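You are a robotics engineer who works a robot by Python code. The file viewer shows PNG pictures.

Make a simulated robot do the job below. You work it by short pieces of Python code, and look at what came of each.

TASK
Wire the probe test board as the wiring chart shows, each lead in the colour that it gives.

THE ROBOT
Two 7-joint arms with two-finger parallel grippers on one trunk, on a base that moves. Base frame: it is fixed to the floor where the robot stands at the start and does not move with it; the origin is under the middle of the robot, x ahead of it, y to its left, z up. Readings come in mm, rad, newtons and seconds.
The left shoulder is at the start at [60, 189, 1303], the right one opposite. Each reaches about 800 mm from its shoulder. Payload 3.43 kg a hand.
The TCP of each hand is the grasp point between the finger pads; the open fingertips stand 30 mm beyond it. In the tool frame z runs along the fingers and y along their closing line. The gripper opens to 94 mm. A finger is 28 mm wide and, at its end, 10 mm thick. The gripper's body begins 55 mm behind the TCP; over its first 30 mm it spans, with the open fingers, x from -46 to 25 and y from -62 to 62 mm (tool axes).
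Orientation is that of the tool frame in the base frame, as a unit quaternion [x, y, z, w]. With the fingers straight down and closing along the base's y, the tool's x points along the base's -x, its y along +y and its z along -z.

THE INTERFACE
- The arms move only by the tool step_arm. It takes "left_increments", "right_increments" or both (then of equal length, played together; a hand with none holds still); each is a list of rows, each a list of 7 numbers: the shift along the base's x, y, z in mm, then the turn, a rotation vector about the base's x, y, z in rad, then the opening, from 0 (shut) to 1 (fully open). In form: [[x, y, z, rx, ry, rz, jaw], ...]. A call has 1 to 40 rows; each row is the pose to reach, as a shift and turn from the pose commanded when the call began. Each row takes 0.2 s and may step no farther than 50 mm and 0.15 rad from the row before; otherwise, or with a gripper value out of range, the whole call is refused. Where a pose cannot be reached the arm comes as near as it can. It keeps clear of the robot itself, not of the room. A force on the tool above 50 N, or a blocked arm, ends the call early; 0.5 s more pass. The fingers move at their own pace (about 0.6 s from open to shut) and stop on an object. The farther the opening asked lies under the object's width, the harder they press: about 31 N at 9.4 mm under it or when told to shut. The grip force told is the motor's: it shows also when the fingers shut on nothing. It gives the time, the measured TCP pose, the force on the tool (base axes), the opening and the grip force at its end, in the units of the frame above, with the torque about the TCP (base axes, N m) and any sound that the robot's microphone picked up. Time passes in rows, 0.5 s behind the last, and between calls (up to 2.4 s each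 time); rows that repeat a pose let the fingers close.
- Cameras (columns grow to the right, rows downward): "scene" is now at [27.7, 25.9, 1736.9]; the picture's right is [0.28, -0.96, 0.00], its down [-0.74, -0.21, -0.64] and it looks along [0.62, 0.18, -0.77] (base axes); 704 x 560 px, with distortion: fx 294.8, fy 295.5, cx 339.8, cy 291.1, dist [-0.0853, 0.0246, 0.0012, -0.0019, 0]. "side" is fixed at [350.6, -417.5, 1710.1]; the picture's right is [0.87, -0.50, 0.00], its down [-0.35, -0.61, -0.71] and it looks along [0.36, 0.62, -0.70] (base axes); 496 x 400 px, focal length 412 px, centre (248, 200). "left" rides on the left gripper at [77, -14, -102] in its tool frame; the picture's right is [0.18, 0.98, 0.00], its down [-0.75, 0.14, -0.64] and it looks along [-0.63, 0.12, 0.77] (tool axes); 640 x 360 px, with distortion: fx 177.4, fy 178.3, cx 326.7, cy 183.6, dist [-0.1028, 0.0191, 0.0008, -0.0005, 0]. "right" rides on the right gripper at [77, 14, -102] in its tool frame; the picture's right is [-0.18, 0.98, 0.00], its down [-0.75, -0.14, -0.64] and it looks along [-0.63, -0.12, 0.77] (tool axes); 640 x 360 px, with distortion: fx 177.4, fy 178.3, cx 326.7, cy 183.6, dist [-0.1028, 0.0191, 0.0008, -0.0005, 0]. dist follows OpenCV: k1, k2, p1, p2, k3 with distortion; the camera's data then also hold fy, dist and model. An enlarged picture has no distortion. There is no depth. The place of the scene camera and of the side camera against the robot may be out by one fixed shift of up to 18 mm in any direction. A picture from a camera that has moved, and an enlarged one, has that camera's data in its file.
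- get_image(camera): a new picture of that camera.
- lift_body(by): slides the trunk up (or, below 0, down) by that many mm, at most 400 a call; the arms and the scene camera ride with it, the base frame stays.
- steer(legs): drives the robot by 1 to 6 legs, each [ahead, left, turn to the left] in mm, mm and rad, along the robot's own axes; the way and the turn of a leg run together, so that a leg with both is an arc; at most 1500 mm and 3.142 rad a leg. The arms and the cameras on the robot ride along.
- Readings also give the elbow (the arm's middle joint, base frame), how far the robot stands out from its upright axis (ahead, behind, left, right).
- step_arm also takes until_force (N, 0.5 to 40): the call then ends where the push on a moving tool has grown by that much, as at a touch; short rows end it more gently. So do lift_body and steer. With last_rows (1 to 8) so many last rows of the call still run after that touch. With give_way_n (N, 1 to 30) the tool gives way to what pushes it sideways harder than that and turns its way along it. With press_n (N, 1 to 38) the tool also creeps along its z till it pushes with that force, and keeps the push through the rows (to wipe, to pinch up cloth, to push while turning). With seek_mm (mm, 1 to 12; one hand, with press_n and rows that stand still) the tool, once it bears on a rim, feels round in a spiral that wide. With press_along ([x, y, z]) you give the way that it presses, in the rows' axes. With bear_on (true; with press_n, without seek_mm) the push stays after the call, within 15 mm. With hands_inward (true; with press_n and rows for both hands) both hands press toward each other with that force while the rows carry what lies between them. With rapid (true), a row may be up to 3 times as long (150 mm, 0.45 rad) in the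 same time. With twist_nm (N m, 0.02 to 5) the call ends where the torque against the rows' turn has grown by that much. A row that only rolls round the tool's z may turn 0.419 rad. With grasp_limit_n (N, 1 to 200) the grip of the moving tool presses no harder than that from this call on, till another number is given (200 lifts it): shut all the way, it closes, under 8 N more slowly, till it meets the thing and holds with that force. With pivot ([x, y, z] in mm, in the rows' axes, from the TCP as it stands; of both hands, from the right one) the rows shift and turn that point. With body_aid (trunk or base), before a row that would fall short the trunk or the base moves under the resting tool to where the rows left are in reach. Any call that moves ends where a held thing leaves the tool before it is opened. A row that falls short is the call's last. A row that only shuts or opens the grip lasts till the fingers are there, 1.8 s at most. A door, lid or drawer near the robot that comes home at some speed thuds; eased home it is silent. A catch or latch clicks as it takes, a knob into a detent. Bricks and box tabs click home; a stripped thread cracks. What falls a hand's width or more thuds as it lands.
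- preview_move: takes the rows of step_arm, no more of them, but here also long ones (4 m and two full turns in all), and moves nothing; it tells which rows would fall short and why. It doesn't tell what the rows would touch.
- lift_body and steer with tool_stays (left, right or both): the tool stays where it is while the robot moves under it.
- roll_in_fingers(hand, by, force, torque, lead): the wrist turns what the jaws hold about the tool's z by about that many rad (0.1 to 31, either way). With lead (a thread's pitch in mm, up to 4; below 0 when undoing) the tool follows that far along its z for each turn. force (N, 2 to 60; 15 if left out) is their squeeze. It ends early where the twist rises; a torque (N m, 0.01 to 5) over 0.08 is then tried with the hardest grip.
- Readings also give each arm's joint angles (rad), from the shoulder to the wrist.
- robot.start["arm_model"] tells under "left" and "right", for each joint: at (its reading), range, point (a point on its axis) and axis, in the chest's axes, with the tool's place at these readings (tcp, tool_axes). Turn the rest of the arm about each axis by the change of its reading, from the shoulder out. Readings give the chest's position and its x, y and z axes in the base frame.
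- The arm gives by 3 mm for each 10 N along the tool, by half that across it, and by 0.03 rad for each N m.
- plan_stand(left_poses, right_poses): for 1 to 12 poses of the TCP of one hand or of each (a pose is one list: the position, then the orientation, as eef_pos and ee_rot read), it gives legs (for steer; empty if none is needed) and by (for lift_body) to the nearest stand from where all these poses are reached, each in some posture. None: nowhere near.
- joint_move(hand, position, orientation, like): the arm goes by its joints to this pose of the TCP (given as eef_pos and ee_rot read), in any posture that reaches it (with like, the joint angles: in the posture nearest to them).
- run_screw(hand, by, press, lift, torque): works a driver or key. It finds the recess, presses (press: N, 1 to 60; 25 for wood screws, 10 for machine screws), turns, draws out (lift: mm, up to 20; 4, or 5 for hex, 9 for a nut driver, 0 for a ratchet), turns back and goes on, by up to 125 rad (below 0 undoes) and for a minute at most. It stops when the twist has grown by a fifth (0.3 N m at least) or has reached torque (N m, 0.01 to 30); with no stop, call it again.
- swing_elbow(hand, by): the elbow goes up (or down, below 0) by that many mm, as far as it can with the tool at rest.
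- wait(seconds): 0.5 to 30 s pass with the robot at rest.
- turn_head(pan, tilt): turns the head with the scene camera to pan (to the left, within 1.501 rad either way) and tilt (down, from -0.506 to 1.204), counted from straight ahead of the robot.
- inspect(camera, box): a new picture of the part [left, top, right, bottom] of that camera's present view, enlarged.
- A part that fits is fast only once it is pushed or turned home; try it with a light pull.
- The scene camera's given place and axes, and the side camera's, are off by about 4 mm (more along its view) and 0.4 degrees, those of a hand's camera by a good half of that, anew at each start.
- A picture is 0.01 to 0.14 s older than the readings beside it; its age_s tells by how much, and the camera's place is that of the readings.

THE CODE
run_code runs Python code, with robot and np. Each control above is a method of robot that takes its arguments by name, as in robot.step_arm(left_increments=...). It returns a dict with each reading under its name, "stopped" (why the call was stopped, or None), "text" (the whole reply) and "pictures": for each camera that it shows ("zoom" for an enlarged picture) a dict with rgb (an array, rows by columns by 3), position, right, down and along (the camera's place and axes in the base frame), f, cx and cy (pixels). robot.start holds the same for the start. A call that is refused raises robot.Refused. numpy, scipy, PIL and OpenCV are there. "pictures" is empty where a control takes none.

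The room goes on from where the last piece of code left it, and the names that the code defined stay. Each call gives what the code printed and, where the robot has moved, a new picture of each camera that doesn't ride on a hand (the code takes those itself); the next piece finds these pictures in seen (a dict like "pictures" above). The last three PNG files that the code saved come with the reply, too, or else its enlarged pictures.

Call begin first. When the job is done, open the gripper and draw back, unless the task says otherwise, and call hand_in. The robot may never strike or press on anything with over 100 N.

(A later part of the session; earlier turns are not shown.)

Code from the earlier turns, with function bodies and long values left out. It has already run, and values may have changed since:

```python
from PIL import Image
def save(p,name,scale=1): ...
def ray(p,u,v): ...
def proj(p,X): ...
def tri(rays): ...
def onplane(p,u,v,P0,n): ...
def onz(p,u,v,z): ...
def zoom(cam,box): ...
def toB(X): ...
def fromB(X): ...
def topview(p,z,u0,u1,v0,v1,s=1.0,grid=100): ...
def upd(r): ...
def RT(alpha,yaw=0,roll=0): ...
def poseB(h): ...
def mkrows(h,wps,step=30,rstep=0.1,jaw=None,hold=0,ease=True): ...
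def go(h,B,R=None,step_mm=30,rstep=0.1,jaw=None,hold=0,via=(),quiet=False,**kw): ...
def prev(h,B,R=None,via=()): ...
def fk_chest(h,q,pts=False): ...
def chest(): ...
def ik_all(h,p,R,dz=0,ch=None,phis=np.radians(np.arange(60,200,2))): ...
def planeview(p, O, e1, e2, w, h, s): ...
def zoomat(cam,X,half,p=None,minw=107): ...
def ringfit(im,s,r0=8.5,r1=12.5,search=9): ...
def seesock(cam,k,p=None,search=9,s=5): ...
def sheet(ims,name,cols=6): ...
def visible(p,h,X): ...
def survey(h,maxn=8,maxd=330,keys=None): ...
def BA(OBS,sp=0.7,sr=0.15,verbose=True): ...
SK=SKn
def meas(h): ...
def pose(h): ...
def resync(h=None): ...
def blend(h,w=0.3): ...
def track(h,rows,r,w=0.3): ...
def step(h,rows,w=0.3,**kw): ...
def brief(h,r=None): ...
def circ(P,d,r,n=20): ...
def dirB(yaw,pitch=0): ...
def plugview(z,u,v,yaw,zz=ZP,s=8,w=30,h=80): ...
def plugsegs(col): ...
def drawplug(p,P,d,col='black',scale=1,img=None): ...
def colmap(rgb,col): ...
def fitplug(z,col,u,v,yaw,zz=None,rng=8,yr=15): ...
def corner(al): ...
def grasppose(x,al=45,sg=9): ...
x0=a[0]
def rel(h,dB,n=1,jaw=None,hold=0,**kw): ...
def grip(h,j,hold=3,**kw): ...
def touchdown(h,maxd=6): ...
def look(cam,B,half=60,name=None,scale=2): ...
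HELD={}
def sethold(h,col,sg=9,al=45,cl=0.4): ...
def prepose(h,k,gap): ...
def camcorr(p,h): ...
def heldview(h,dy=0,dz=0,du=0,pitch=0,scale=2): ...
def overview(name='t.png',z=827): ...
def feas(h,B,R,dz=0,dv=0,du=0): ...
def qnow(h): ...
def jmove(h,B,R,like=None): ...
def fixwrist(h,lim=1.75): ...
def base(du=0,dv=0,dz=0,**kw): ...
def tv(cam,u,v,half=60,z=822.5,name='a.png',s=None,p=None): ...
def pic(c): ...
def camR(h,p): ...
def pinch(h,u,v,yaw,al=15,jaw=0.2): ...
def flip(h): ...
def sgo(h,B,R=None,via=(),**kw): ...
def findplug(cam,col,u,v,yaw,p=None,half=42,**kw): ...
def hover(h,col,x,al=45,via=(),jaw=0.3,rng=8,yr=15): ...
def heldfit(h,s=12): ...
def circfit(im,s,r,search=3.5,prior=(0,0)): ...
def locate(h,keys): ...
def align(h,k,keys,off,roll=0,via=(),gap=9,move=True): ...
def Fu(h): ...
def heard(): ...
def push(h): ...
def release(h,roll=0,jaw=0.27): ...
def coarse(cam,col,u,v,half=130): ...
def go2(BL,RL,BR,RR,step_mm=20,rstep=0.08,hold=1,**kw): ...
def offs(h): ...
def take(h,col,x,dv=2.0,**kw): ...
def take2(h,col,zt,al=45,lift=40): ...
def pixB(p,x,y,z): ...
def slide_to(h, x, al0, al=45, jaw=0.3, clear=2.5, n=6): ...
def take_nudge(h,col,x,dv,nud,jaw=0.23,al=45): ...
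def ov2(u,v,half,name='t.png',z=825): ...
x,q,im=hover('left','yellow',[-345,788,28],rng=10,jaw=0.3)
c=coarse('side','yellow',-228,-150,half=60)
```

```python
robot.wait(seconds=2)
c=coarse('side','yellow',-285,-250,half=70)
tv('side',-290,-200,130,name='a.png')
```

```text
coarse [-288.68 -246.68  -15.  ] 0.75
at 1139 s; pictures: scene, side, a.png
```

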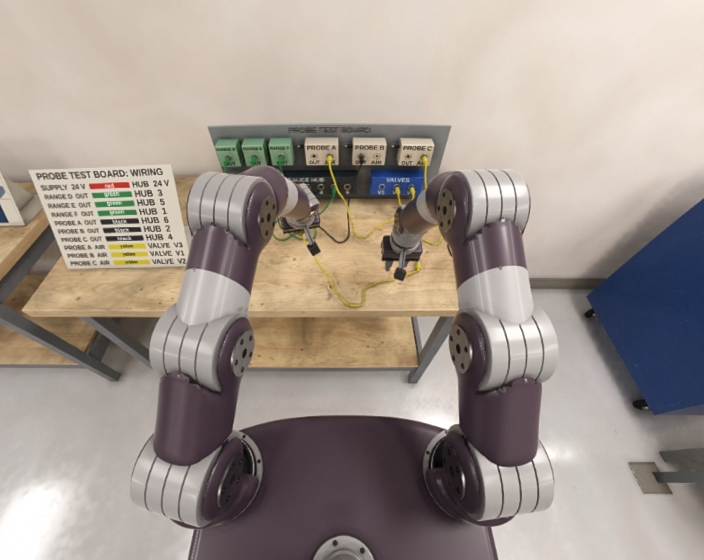

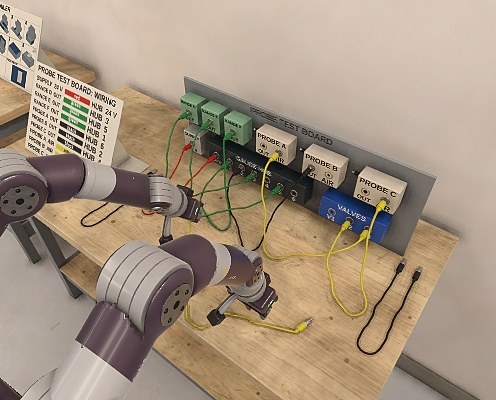

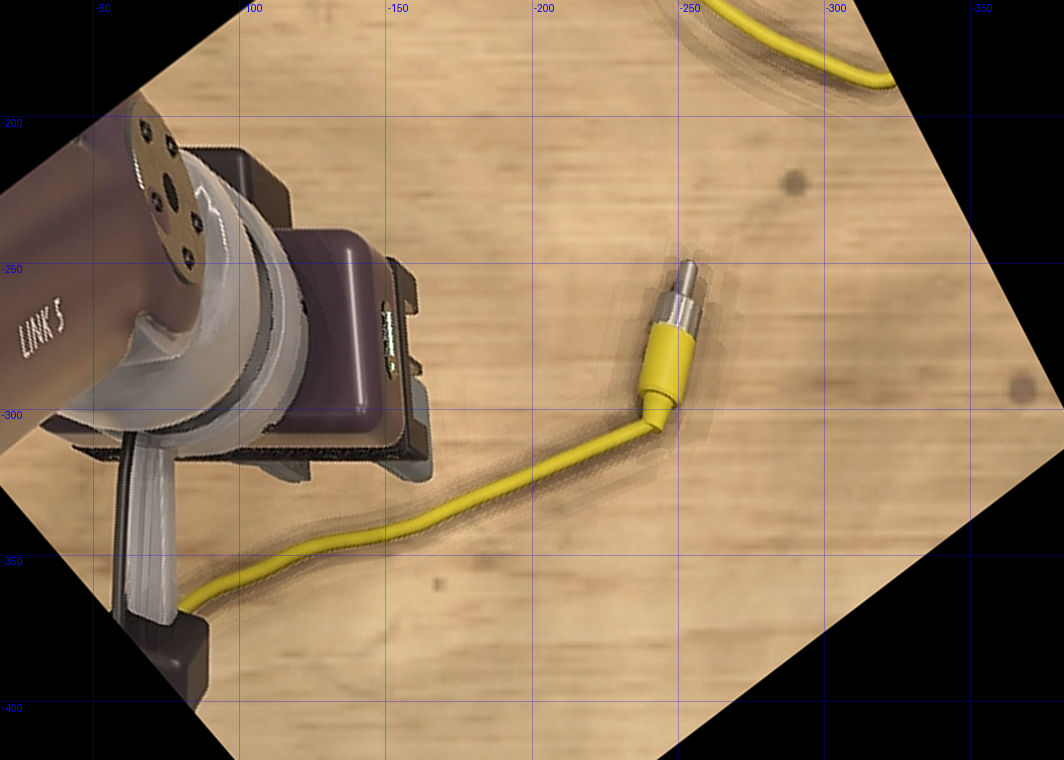

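```python
x,q,im=hover('right','yellow',[-286,-245,-13],rng=10,yr=15,via=[([-330,-220,925],RT(25,-13))])
xr=x
Image.fromarray(im).resize((1280,716)).save('a.png')
```

```text
r B[-294.8  -243.5   911.03] m[-295.28 -244.62  911.3 ] ang[ 44.96 -13.06   0.11] F[0.57 0.26 0.42] w27.7 g0.0 q5-7 [-1.408, 0.133, 1.55]
  find right yellow [-290.88 -246.91  -13.98] 0.9
at 1141 s; pictures: scene, side, a.png
```

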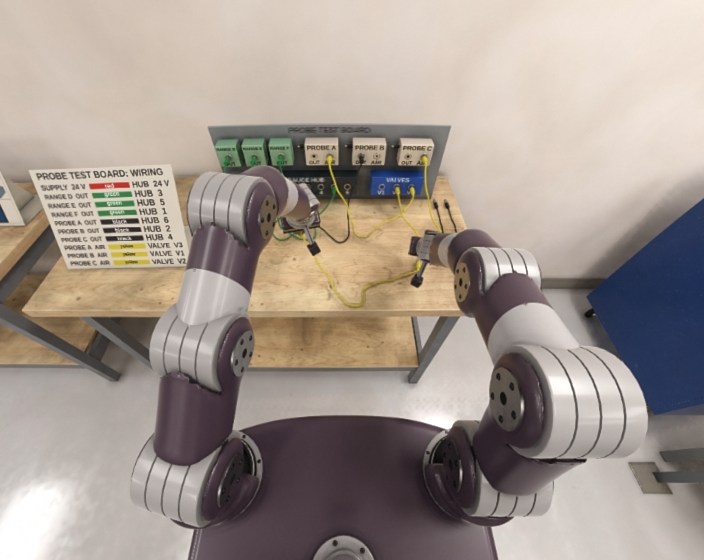

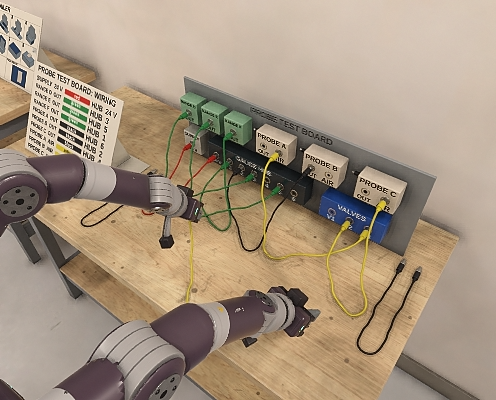

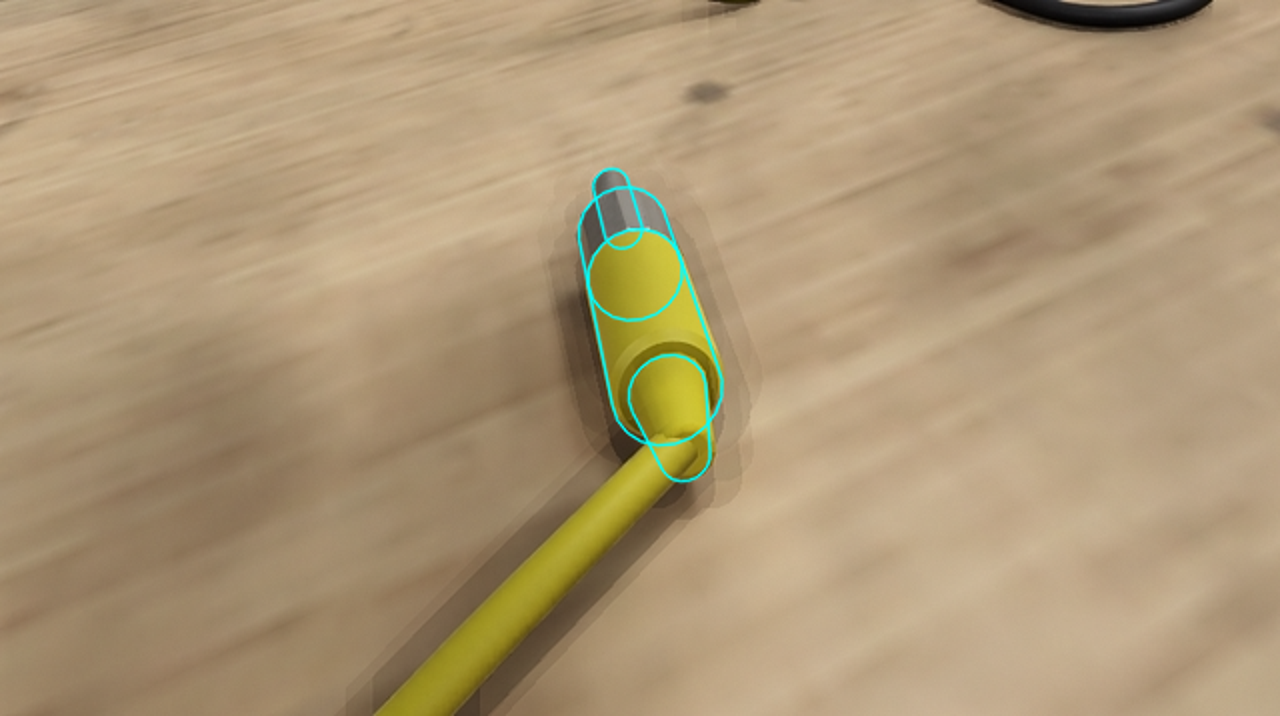

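```python
v=take('right','yellow',xr,dv=2.0)
go2([-360,150,1050],RT(40,10),[-340,-70,1010],RT(40,-8),step_mm=18)
base(du=168,dv=-90)
go2([-180,60,1050],RT(45,0),[-150,-155,990],RT(45,0),step_mm=18)
v2=heldfit('right')[1]
ims=align('right','V1',['H6','V2','V3'],offs('right'))
sheet(list(ims)+[v,v2],'a.png',cols=5)
look('right',SK['V1']+[-20,0,0],60,name='b.png')
```

```text
touch True -0.3
r B[-303.21 -243.02  890.9 ] m[-303.87 -243.65  891.1 ] ang[ 45.04 -13.8   -0.04] F[ 0.78 -0.21 -0.1 ] w13.6 g31.2 q5-7 [-1.538, 0.15, 1.686]
  heldfit dv -2.15 dz 0.30 sc 5.0
l B[-360.37  149.84 1049.55] m[-361.25  149.48 1048.5 ] ang[40.03 10.    0.03] F[ 0.37 -0.15 -1.1 ] w13.2 g30.9 q5-7 [-1.237, 0.22, 1.48]
r B[-340.11  -69.35 1010.36] m[-340.36  -67.83 1011.2 ] ang[39.97 -8.1  -0.08] F[ 0.4  0.7 -0.7] w13.6 g30.9 q5-7 [-0.998, 0.387, 1.367]
steer None
base [-745.76  -96.08 1106.7 ] 0.397
l B[-192.52   60.61 1050.1 ] m[-192.52   60.61 1050.1 ] ang[40.09  9.87  0.05] F[-0.15  0.07 -0.16] w13.2 g30.5 q5-7 [-1.234, 0.22, 1.475]
r B[-170.92 -157.86 1011.2 ] m[-170.92 -157.86 1011.2 ] ang[39.9  -8.34 -0.27] F[ 0.08 -0.03 -0.24] w13.6 g30.7 q5-7 [-1.0, 0.386, 1.368]
l B[-179.52   59.43 1050.06] m[-178.4    58.11 1050.2 ] ang[45.04 -0.12 -0.06] F[ 0.09 -0.58 -0.5 ] w13.2 g31.1 q5-7 [-1.669, 0.058, 1.731]
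r B[-150.39 -154.89  989.85] m[-151.29 -154.64  989.5 ] ang[45.02  0.01 -0.  ] F[ 0.54 -0.01 -0.1 ] w13.6 g31.0 q5-7 [-1.279, 0.237, 1.504]
  heldfit dv -2.00 dz 0.30 sc 5.4
r B[ -53.72 -149.41  928.52] m[ -54.68 -148.83  928.6 ] ang[45.03 -0.02  0.01] F[ 0.14  0.22 -0.24] w13.6 g31.0 q5-7 [-1.087, 0.218, 1.272]
  locate [ -53.59 -150.84  928.18] est [ -53.72 -149.41  928.52] {'H6': 0.17, 'V2': 0.04, 'V3': 0.18}
  err [0.26 1.23 0.26] ang [-0.    0.05  0.05]
  locate [ -53.12 -149.43  928.76] est [ -53.75 -148.22  928.79] {'H6': 0.06, 'V2': 0.1, 'V3': 0.05}
  err [-0.2  -0.14 -0.32] ang [0.07 0.05 0.06]
at 1160 s; pictures: scene, side, a.png, b.png
```

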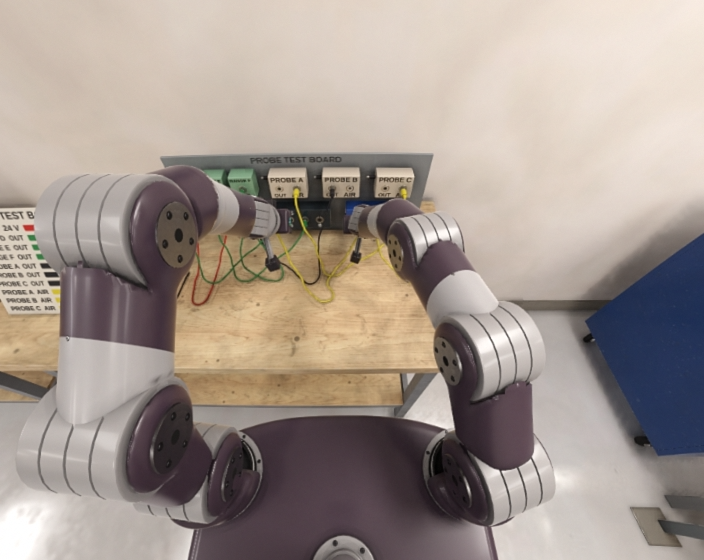

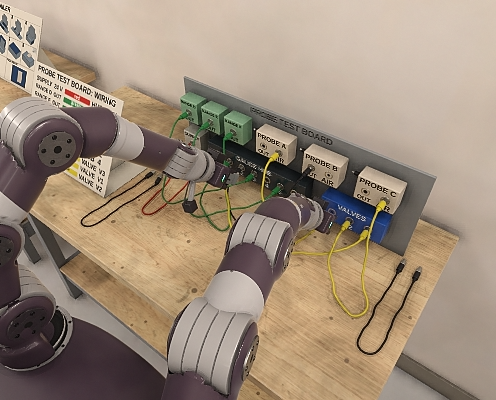

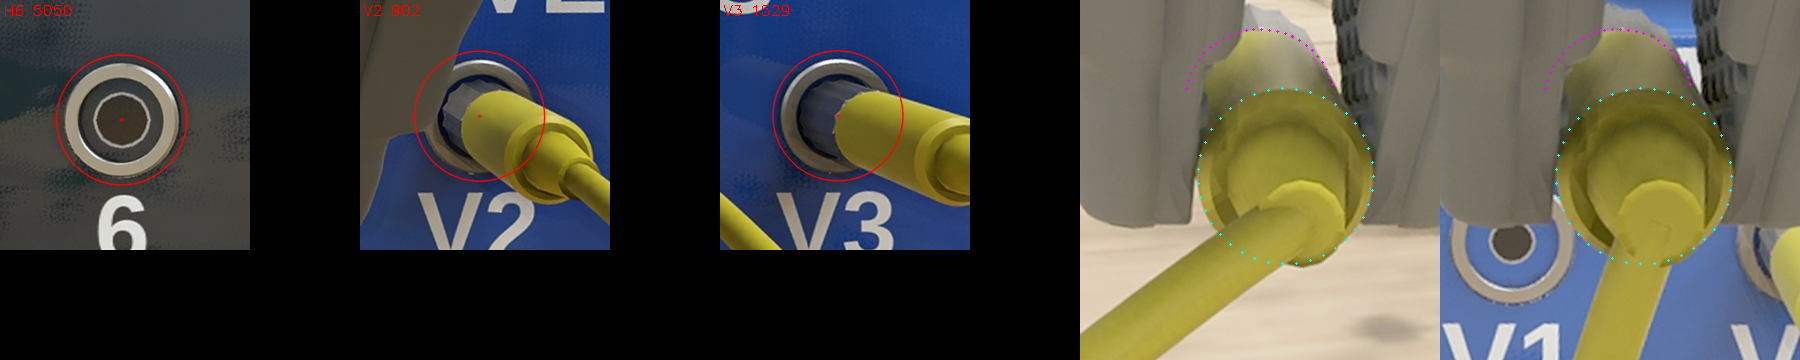

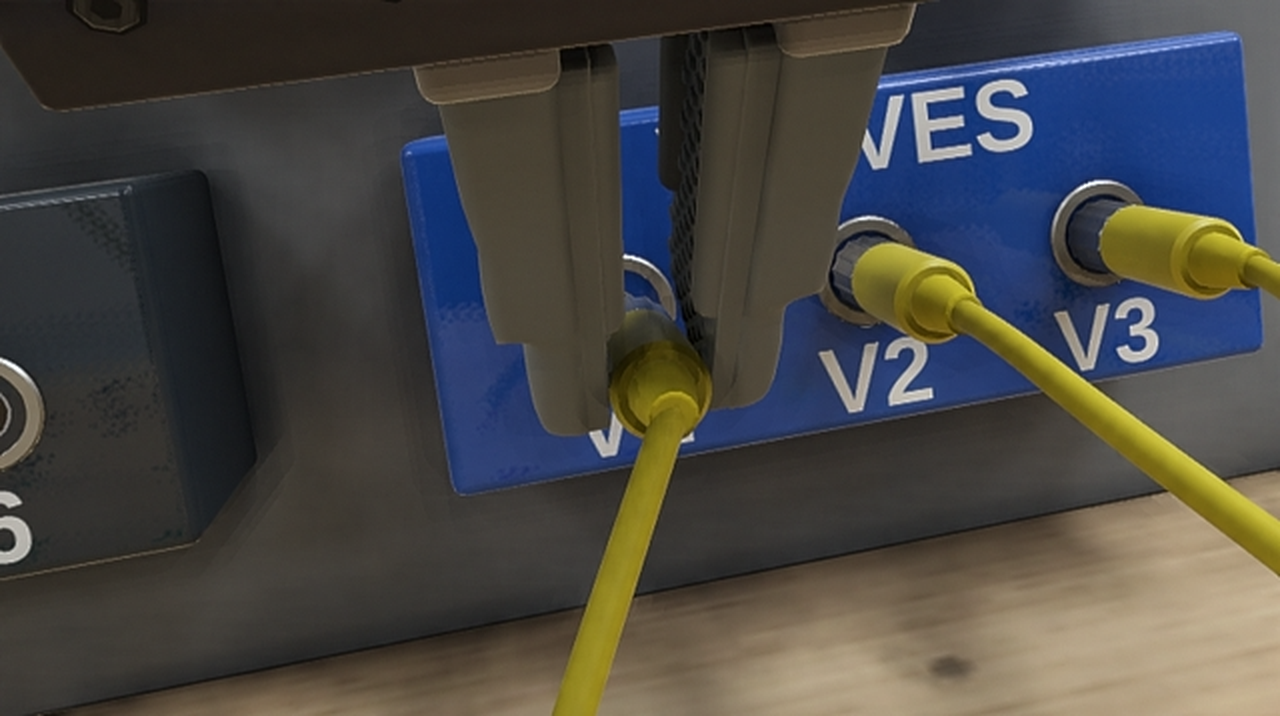

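```python
ok=push('right'); print(ok)
if ok:
    release('right')
    sgo('right',[-210,-360,1070],RT(30,0),via=[([-170,-180,1050],RT(35,0))])
    sgo('left',[-150,-110,1055],RT(45,0),step_mm=18,hold=1)
    v=heldfit('left')[1]
    ims=align('left','Ba',['Bo','Aa','Co','Ca'],offs('left'))
    sheet(list(ims)+[v],'a.png',cols=5)
    look('left',SK['Ba']+[-20,0,0],60,name='b.png')
    brief('left'); print(prev('left',toB(pose('left')[0])+[30,0,0],RT(45))[:200])
```

```text
in 1.5 [ 0.36  0.01 -0.12] []
  in 3.5 [-1.28  1.31  0.1 ] []
  in 6.0 [-3.08  1.46  0.58] []
  in 8.5 [-2.88  1.78 -0.45] []
  in 11.0 [-6.27  1.93  0.64] []
  in 13.5 [-9.53  1.92  0.7 ] []
  in 16.0 [-7.8   1.8   1.28] ['heard: snap']
  ! right off by [-5.47  0.23 -0.49] [0.04 0.32 0.08]
  in 18.5 [-9.76  2.02  1.6 ] []
  in 21.0 [-15.91   2.05   2.24] []
  relaxed [-0.52  2.09  0.  ]
  ! right off by [ 6.16 -0.11 -0.4 ] [ 0.07 -0.53  0.2 ]
  pull [ 5.06  2.4  -0.34] []
  locate [ -30.45 -149.47  928.59] est [ -32.18 -148.1   928.  ] {'H6': 0.11, 'V2': 0.1, 'V3': 0.13}
  seated offset [-0.67 -2.22  0.36] heldfit [ 0.  -2.   0.3] snap True
True
r B[-105.07 -149.13  998.9 ] m[-104.32 -149.99  999.5 ] ang[44.98  0.2   0.07] F[-0.37  0.15  0.2 ] w25.6 g0.1 q5-7 [-1.08, 0.239, 1.285]
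r B[-210.04 -359.93 1069.79] m[-210.12 -359.76 1069.3 ] ang[29.99 -0.01  0.06] F[-0.67 -0.05  0.4 ] w25.6 g0.1 q5-7 [0.262, 0.412, -0.414]
l B[-150.19 -109.54 1054.82] m[-150.64 -108.46 1054.4 ] ang[45.02 -0.07 -0.04] F[-0.15  0.17  0.1 ] w13.4 g31.0 q5-7 [-1.14, 0.363, 1.463]
  heldfit dv -0.90 dz 1.00 sc 5.7
l B[ -50.92 -122.7  1043.58] m[ -49.7  -122.75 1043.7 ] ang[45.02 -0.07 -0.04] F[ 0.08  0.01 -0.53] w13.4 g31.3 q5-7 [-0.665, 0.475, 0.908]
  drop Bo 0.99
  locate [ -52.43 -125.53 1043.22] est [ -50.92 -122.7  1043.58] {'Aa': 0.16, 'Co': 0.05, 'Ca': 0.14}
  err [0.95 2.95 0.22] ang [0.05 0.1  0.08]
  drop Bo 0.71
  locate [ -52.52 -122.98 1043.61] est [ -51.06 -119.82 1043.58] {'Aa': 0.2, 'Co': 0.1, 'Ca': 0.18}
  err [ 1.02  0.33 -0.19] ang [0.04 0.12 0.01]
l B[ -51.06 -119.82 1043.58] m[ -51.38 -120.   1043.1 ] ang[45.03 -0.08 -0.05] F[-0.14  0.36 -0.33] w13.4 g30.7 q5-7 [-0.665, 0.469, 0.906]
every row is in reach
at 1189 s; pictures: scene, side, a.png, b.png
```

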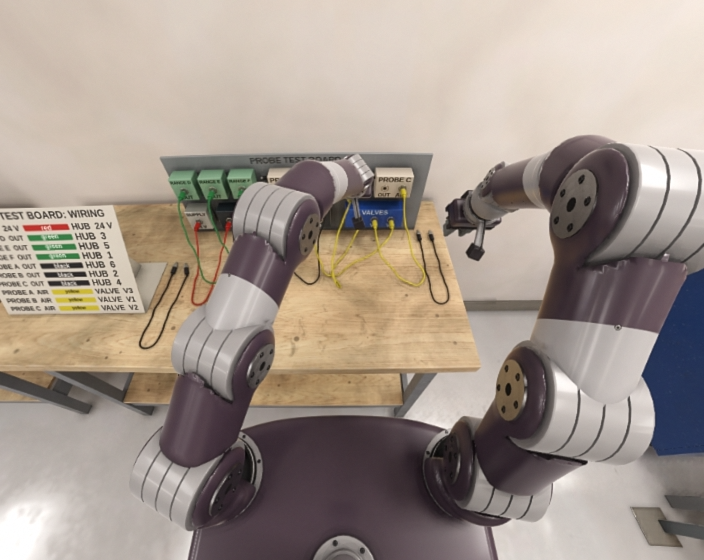

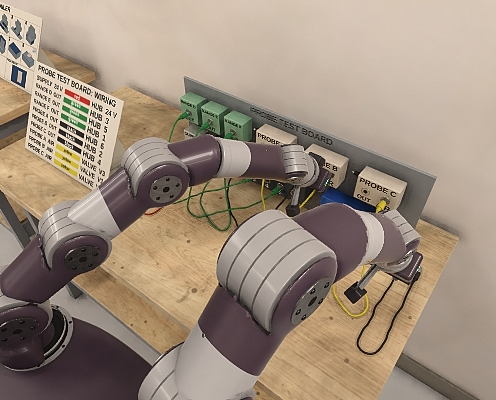

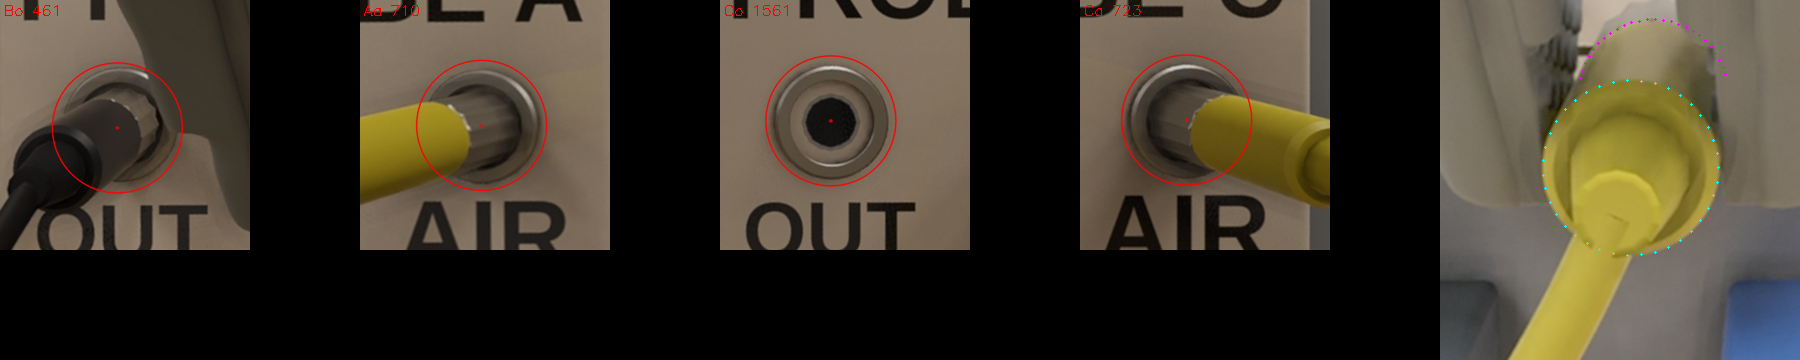

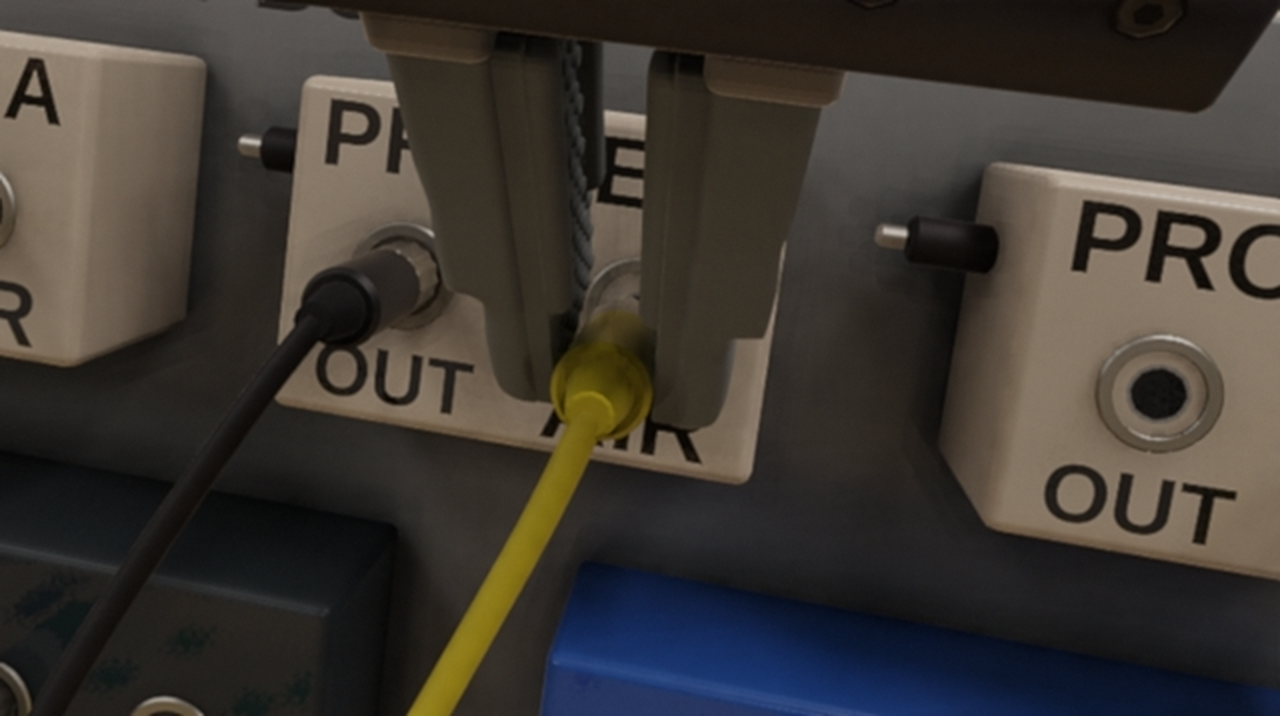

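```python
HELD['left']['keys']=['Aa','Co','Ca']
ok=push('left'); print(ok)
if ok:
    release('left')
    sgo('left',[-280,130,1100],RT(25,0),via=[([-200,-100,1120],RT(35,0))])
    look('scene',[-60,-100,930],280,name='a.png')
    look('side',[-80,-60,900],200,name='b.png')
```

```text
in 1.5 [-0.52 -0.62 -0.02] []
  in 3.5 [-3.37 -0.34  0.05] []
  in 6.0 [-2.24 -1.84  0.43] []
  in 8.5 [-4.74 -2.08  0.06] []
  in 11.0 [-8.97 -1.2   0.95] []
  ! left off by [-5.6  -0.06  1.02] [ 0.02  0.48 -0.17]
  in 13.5 [-11.91  -1.64   0.95] []
  in 16.0 [-8.62 -1.57  0.39] ['heard: snap']
  in 18.5 [-15.08  -0.98   0.17] []
  ! left off by [ 5.86 -0.06  0.5 ] [-0.14 -0.49  0.11]
  relaxed [-1.08 -1.48  0.73]
  pull [ 4.53 -3.49 -0.26] []
  locate [ -30.33 -122.82 1043.32] est [ -29.01 -119.86 1045.  ] {'Aa': 0.06, 'Co': 0.09, 'Ca': 0.14}
  seated offset [-0.85 -0.52  1.02] heldfit [ 0.  -0.9  1. ] snap True
True
l B[-102.94 -119.76 1114.84] m[-102.91 -119.72 1114.4 ] ang[45.1  -0.05  0.29] F[-0.05 -0.63 -0.5 ] w25.7 g0.1 q5-7 [-0.679, 0.529, 0.935]
l B[-280.74  130.1  1100.  ] m[-282.47  130.32 1100.  ] ang[24.98  0.03 -0.05] F[-0.41  0.06 -0.1 ] w25.7 g0.1 q5-7 [0.101, 0.52, -0.19]
at 1211 s; pictures: scene, side, a.png, b.png
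```

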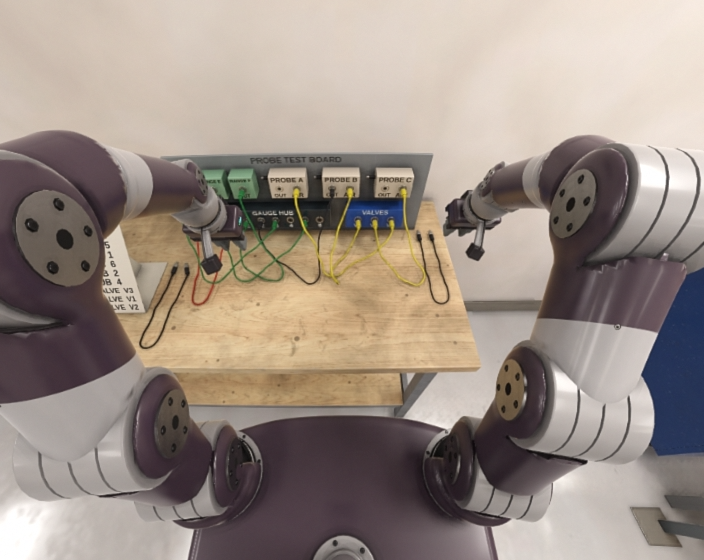

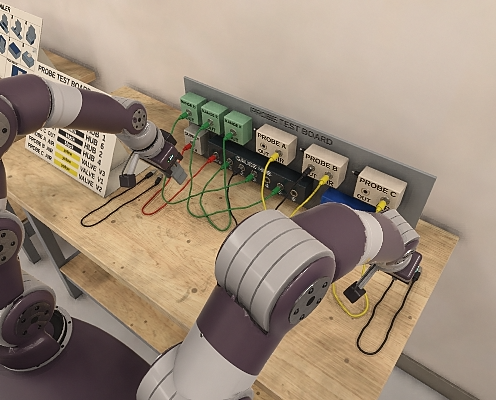

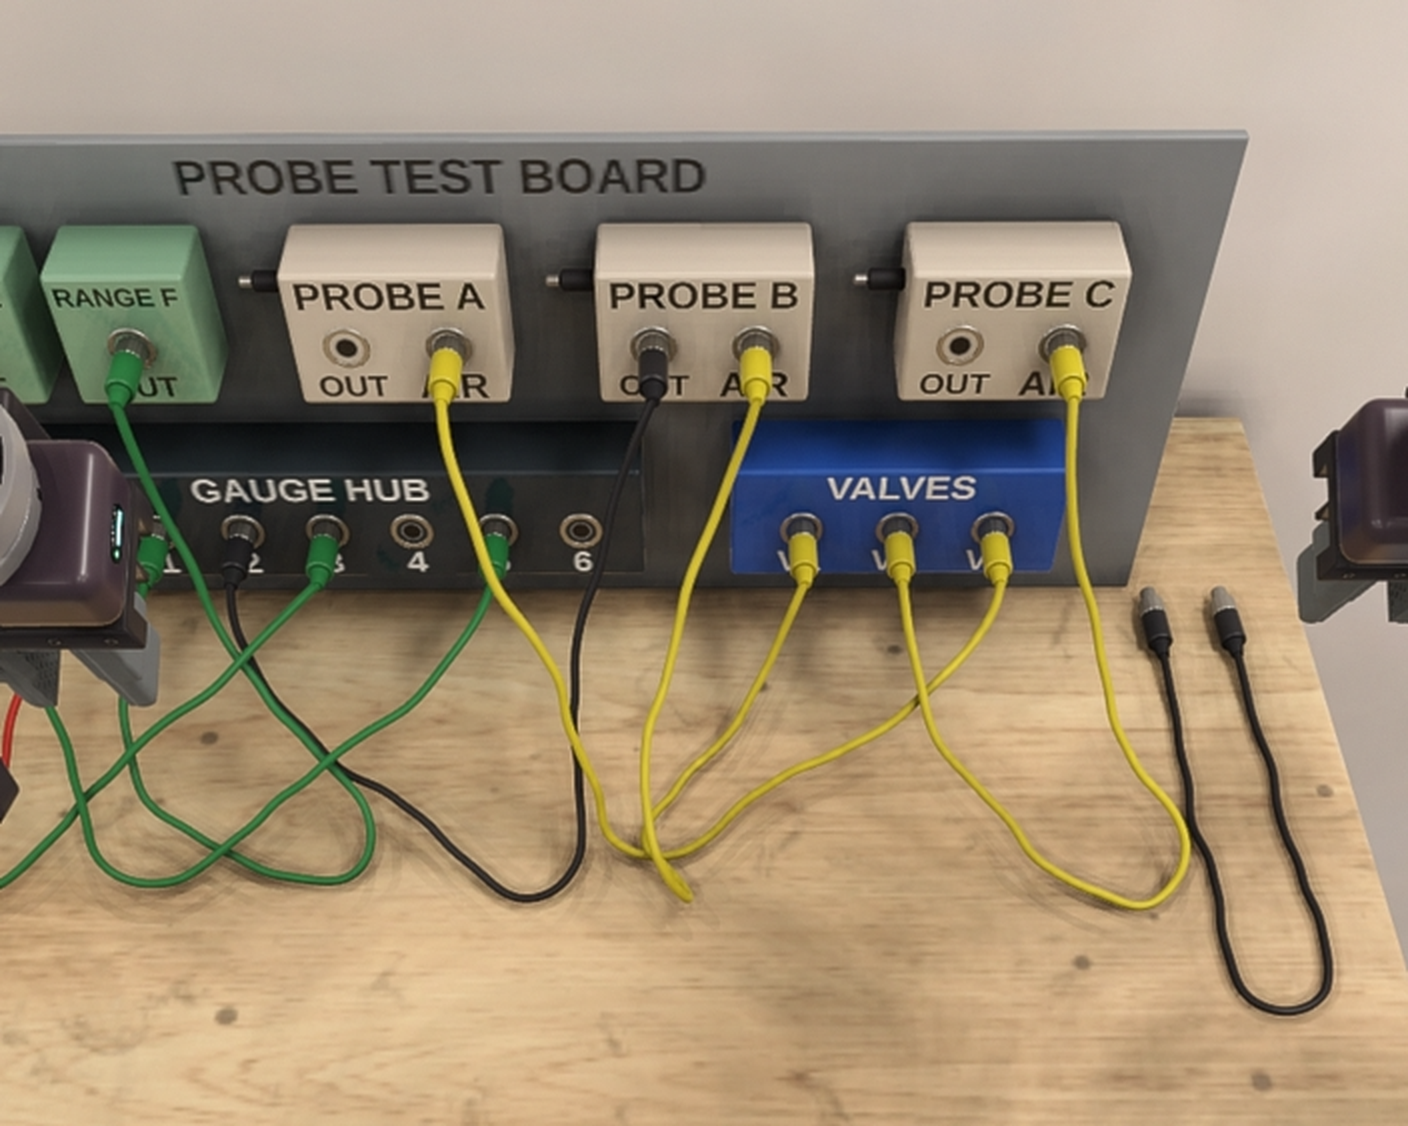

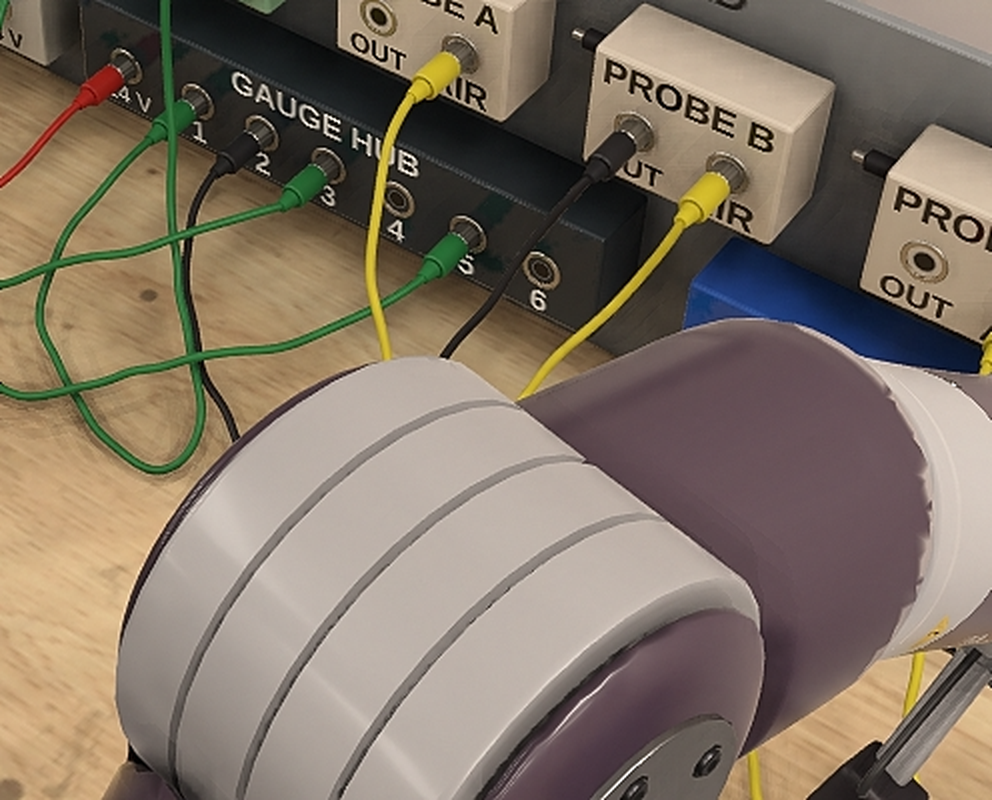

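```python
print(toB(chest()[0]))
for dv in (-170,-250,-320):
    for dz in (0,-60):
        print(dv,dz,feas('left',[-2,-365,851],RT(45,0),dv=dv,dz=dz),feas('left',[3,-365,911],RT(45,0),dv=dv,dz=dz),feas('right',[-2,-408,851],RT(45,0),dv=dv,dz=dz),feas('right',[-2,-408,851],RT(45,-20),dv=dv,dz=dz),feas('left',[-200,-200,950],RT(45,0),dv=dv,dz=dz))
```

```text
[-744.77  -96.05 1107.6 ]
-170 0 None None (116, 132) (114, 126) (132, 158)
-170 -60 None None (112, 128) (110, 124) (126, 148)
-250 0 (106, 116) (102, 112) (114, 128) (108, 118) (136, 160)
-250 -60 (104, 114) (98, 108) (110, 124) (106, 116) (132, 150)
-320 0 (114, 126) (108, 122) (110, 118) None (136, 160)
-320 -60 (110, 124) (102, 116) (106, 116) None (132, 150)
at 1211 s; pictures: none, as the robot has not moved
```

```python
sgo('right',[-280,-330,1100],RT(25,0))
base(dv=-265)
sgo('left',[-130,-380,1010],RT(40,0),via=[([-240,-340,1080],RT(30,0))])
x,q,im=hover('left','black',[10,-365,0],rng=8,jaw=0.26,via=[([-30,-380,945],RT(45,0))])
xl=x
Image.fromarray(im).resize((1280,716)).save('a.png')
look('side',[-40,-340,900],130,name='b.png')
```

```text
r B[-279.72 -329.83 1100.09] m[-279.05 -329.42 1100.3 ] ang[25.15 -0.05 -0.1 ] F[0.22 0.02 0.4 ] w25.6 g0.1 q5-7 [0.106, 0.529, -0.213]
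steer None
base [-743.46 -360.02 1108.1 ] 0.397
l B[-280.04 -131.73 1101.7 ] m[-280.04 -131.73 1101.7 ] ang[24.89  0.63  0.09] F[-0.    0.04  0.05] w25.7 g0.0 q5-7 [0.094, 0.522, -0.182]
r B[-277.88 -592.14 1101.  ] m[-277.88 -592.14 1101.  ] ang[25.16 -0.14 -0.27] F[ 0.31 -0.14 -0.05] w25.6 g0.0 q5-7 [0.108, 0.534, -0.218]
l B[-129.99 -380.01 1009.46] m[-129.97 -380.04 1008.2 ] ang[39.88 -0.01  0.07] F[-0.85  0.03 -0.3 ] w25.7 g0.0 q5-7 [-0.862, 0.384, 1.187]
l B[   1.37 -365.2   910.7 ] m[   1.81 -365.66  910.2 ] ang[45.03 -0.    0.04] F[1.43 0.19 0.07] w24.6 g0.0 q5-7 [-0.627, 0.426, 0.834]
  find left black [  10.91 -359.38    1.86] 0.64
at 1221 s; pictures: scene, side, a.png, b.png
```

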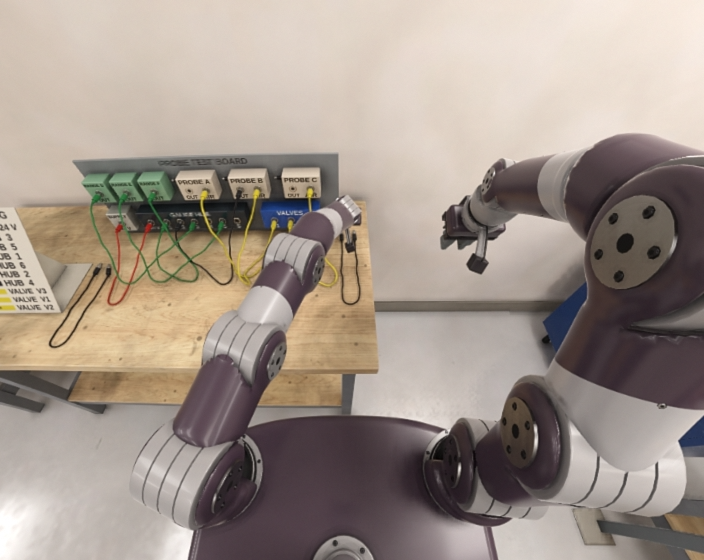

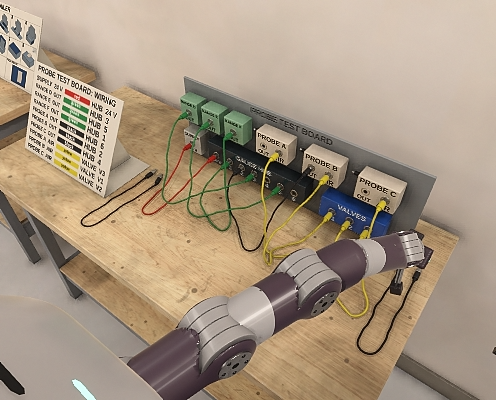

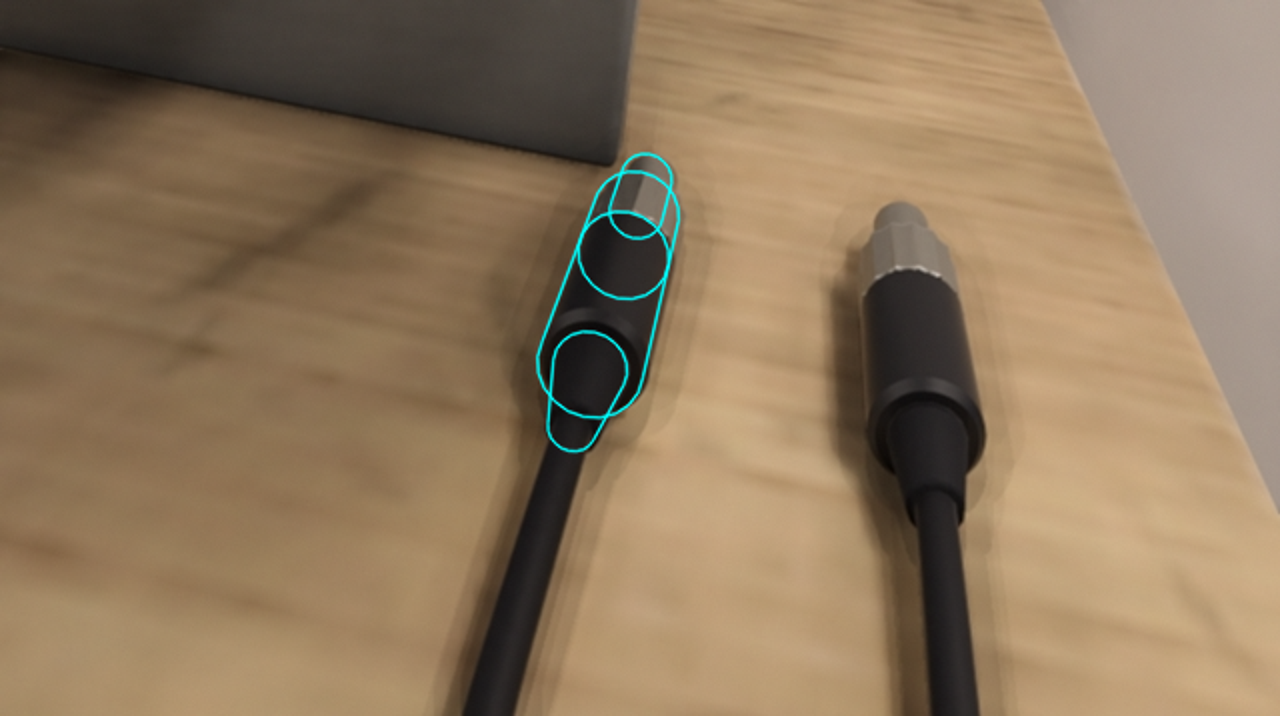

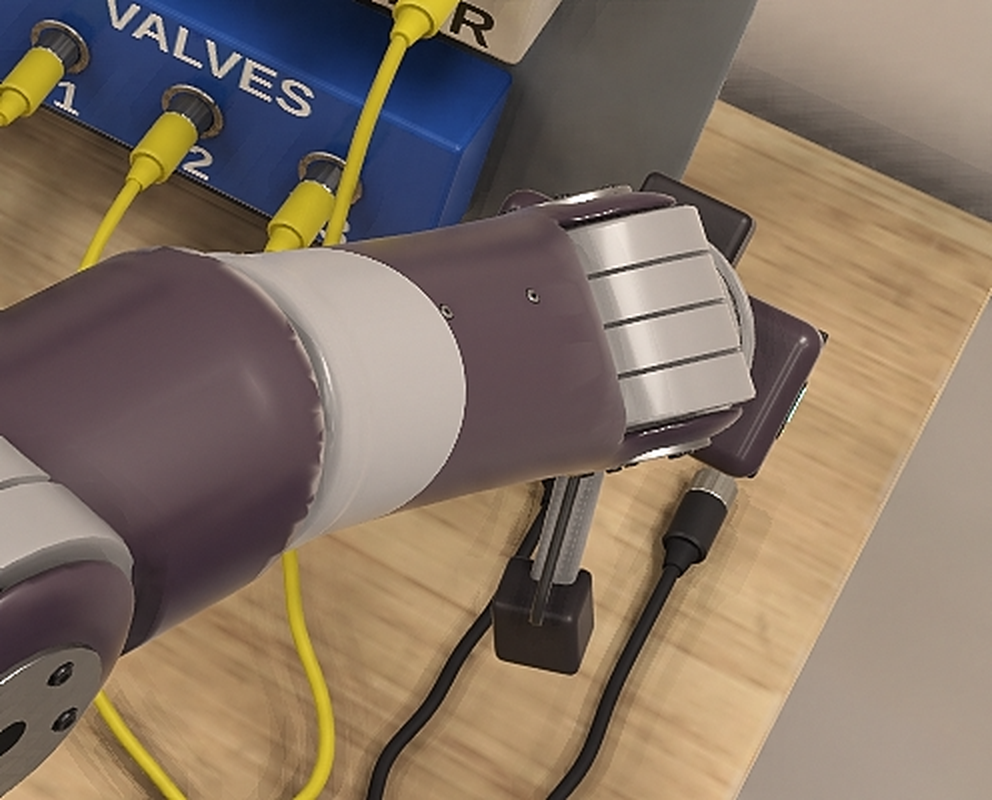

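```python
v=take('left','black',[xl[0],xl[1],1.0],dv=0.6)
Image.fromarray(v).save('a.png')
sgo('left',[-210,-350,985],RT(45,0),via=[([-60,-375,950],RT(45,0))],step_mm=15,hold=1)
tv('scene',-200,-370,240,z=825,name='b.png')
```

```text
touch True -0.3
l B[  -2.6  -359.1   891.17] m[  -3.22 -358.48  891.7 ] ang[44.97  0.73  0.06] F[-1.06  1.09 -0.2 ] w13.4 g30.9 q5-7 [-0.712, 0.382, 0.929]
  heldfit dv -0.75 dz 0.55 sc 4.8
l B[-210.48 -350.01  985.18] m[-211.61 -350.05  985.6 ] ang[45.06 -0.02  0.  ] F[-0.63  0.05 -0.3 ] w13.4 g31.3 q5-7 [-1.499, 0.349, 1.862]
at 1232 s; pictures: scene, side, a.png, b.png
```

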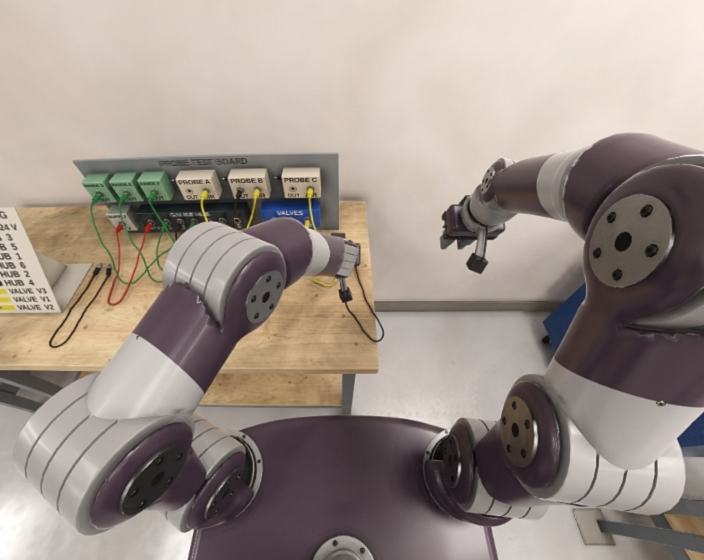

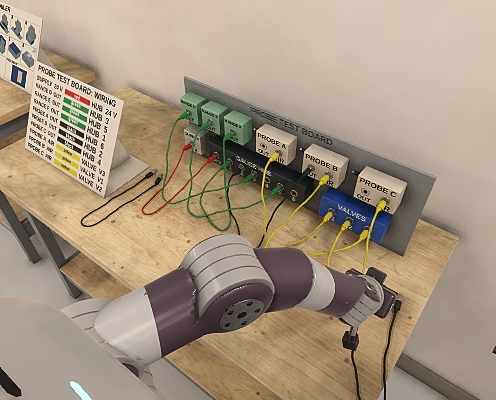

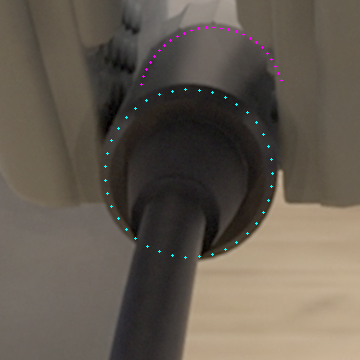

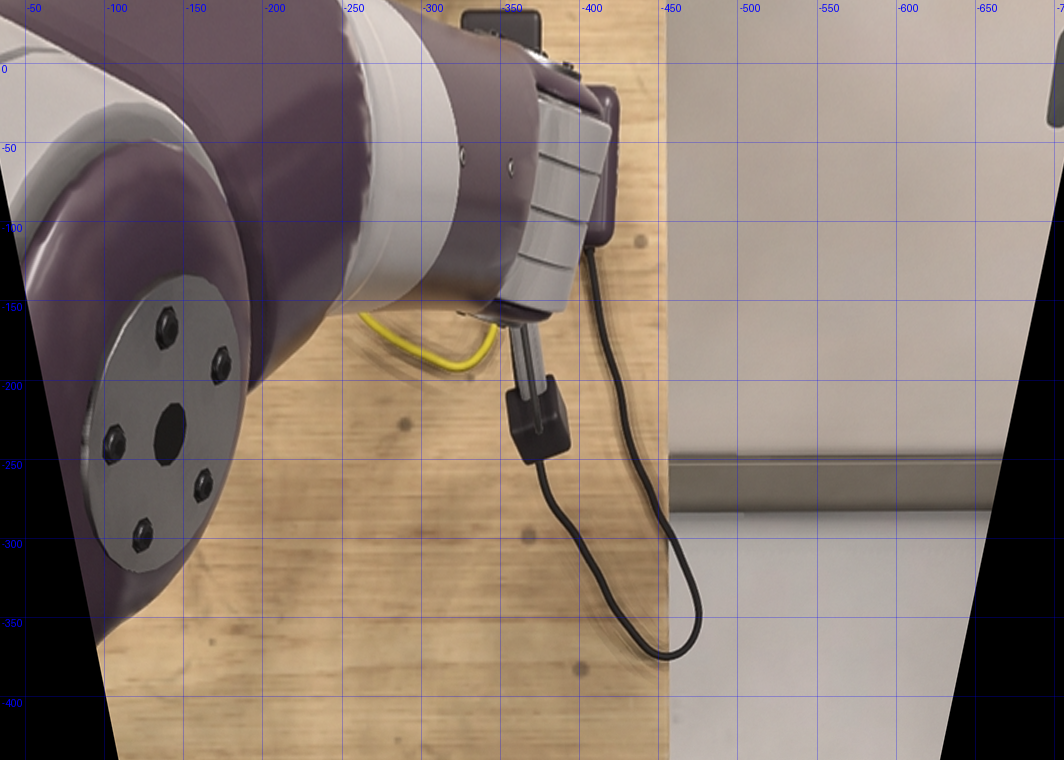

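```python
sgo('left',[-215,-290,965],RT(42,5),step_mm=12,hold=1)
base(dv=110)
robot.wait(seconds=1)
tv('scene',-200,-330,240,z=825,name='b.png')
c=coarse('side','black',-110,-400,half=70)
```

```text
l B[-215.57 -290.01  964.91] m[-216.9  -290.03  964.7 ] ang[42.02  5.   -0.09] F[-1.2  0.5 -0.2] w13.4 g31.2 q5-7 [-1.525, 0.3, 1.881]
steer None
base [-744.34 -248.14 1107.1 ] 0.399
l B[-216.2  -179.02  964.9 ] m[-216.2  -179.02  964.9 ] ang[42.04  4.96 -0.41] F[ 0.05 -0.09 -0.11] w13.3 g31.0 q5-7 [-1.524, 0.3, 1.88]
r B[-280.   -481.69 1101.6 ] m[-280.   -481.69 1101.6 ] ang[25.16 -0.14 -0.27] F[ 0.06 -0.32 -0.15] w25.6 g0.2 q5-7 [0.108, 0.534, -0.218]
at 1238 s; pictures: scene, side, b.png
```

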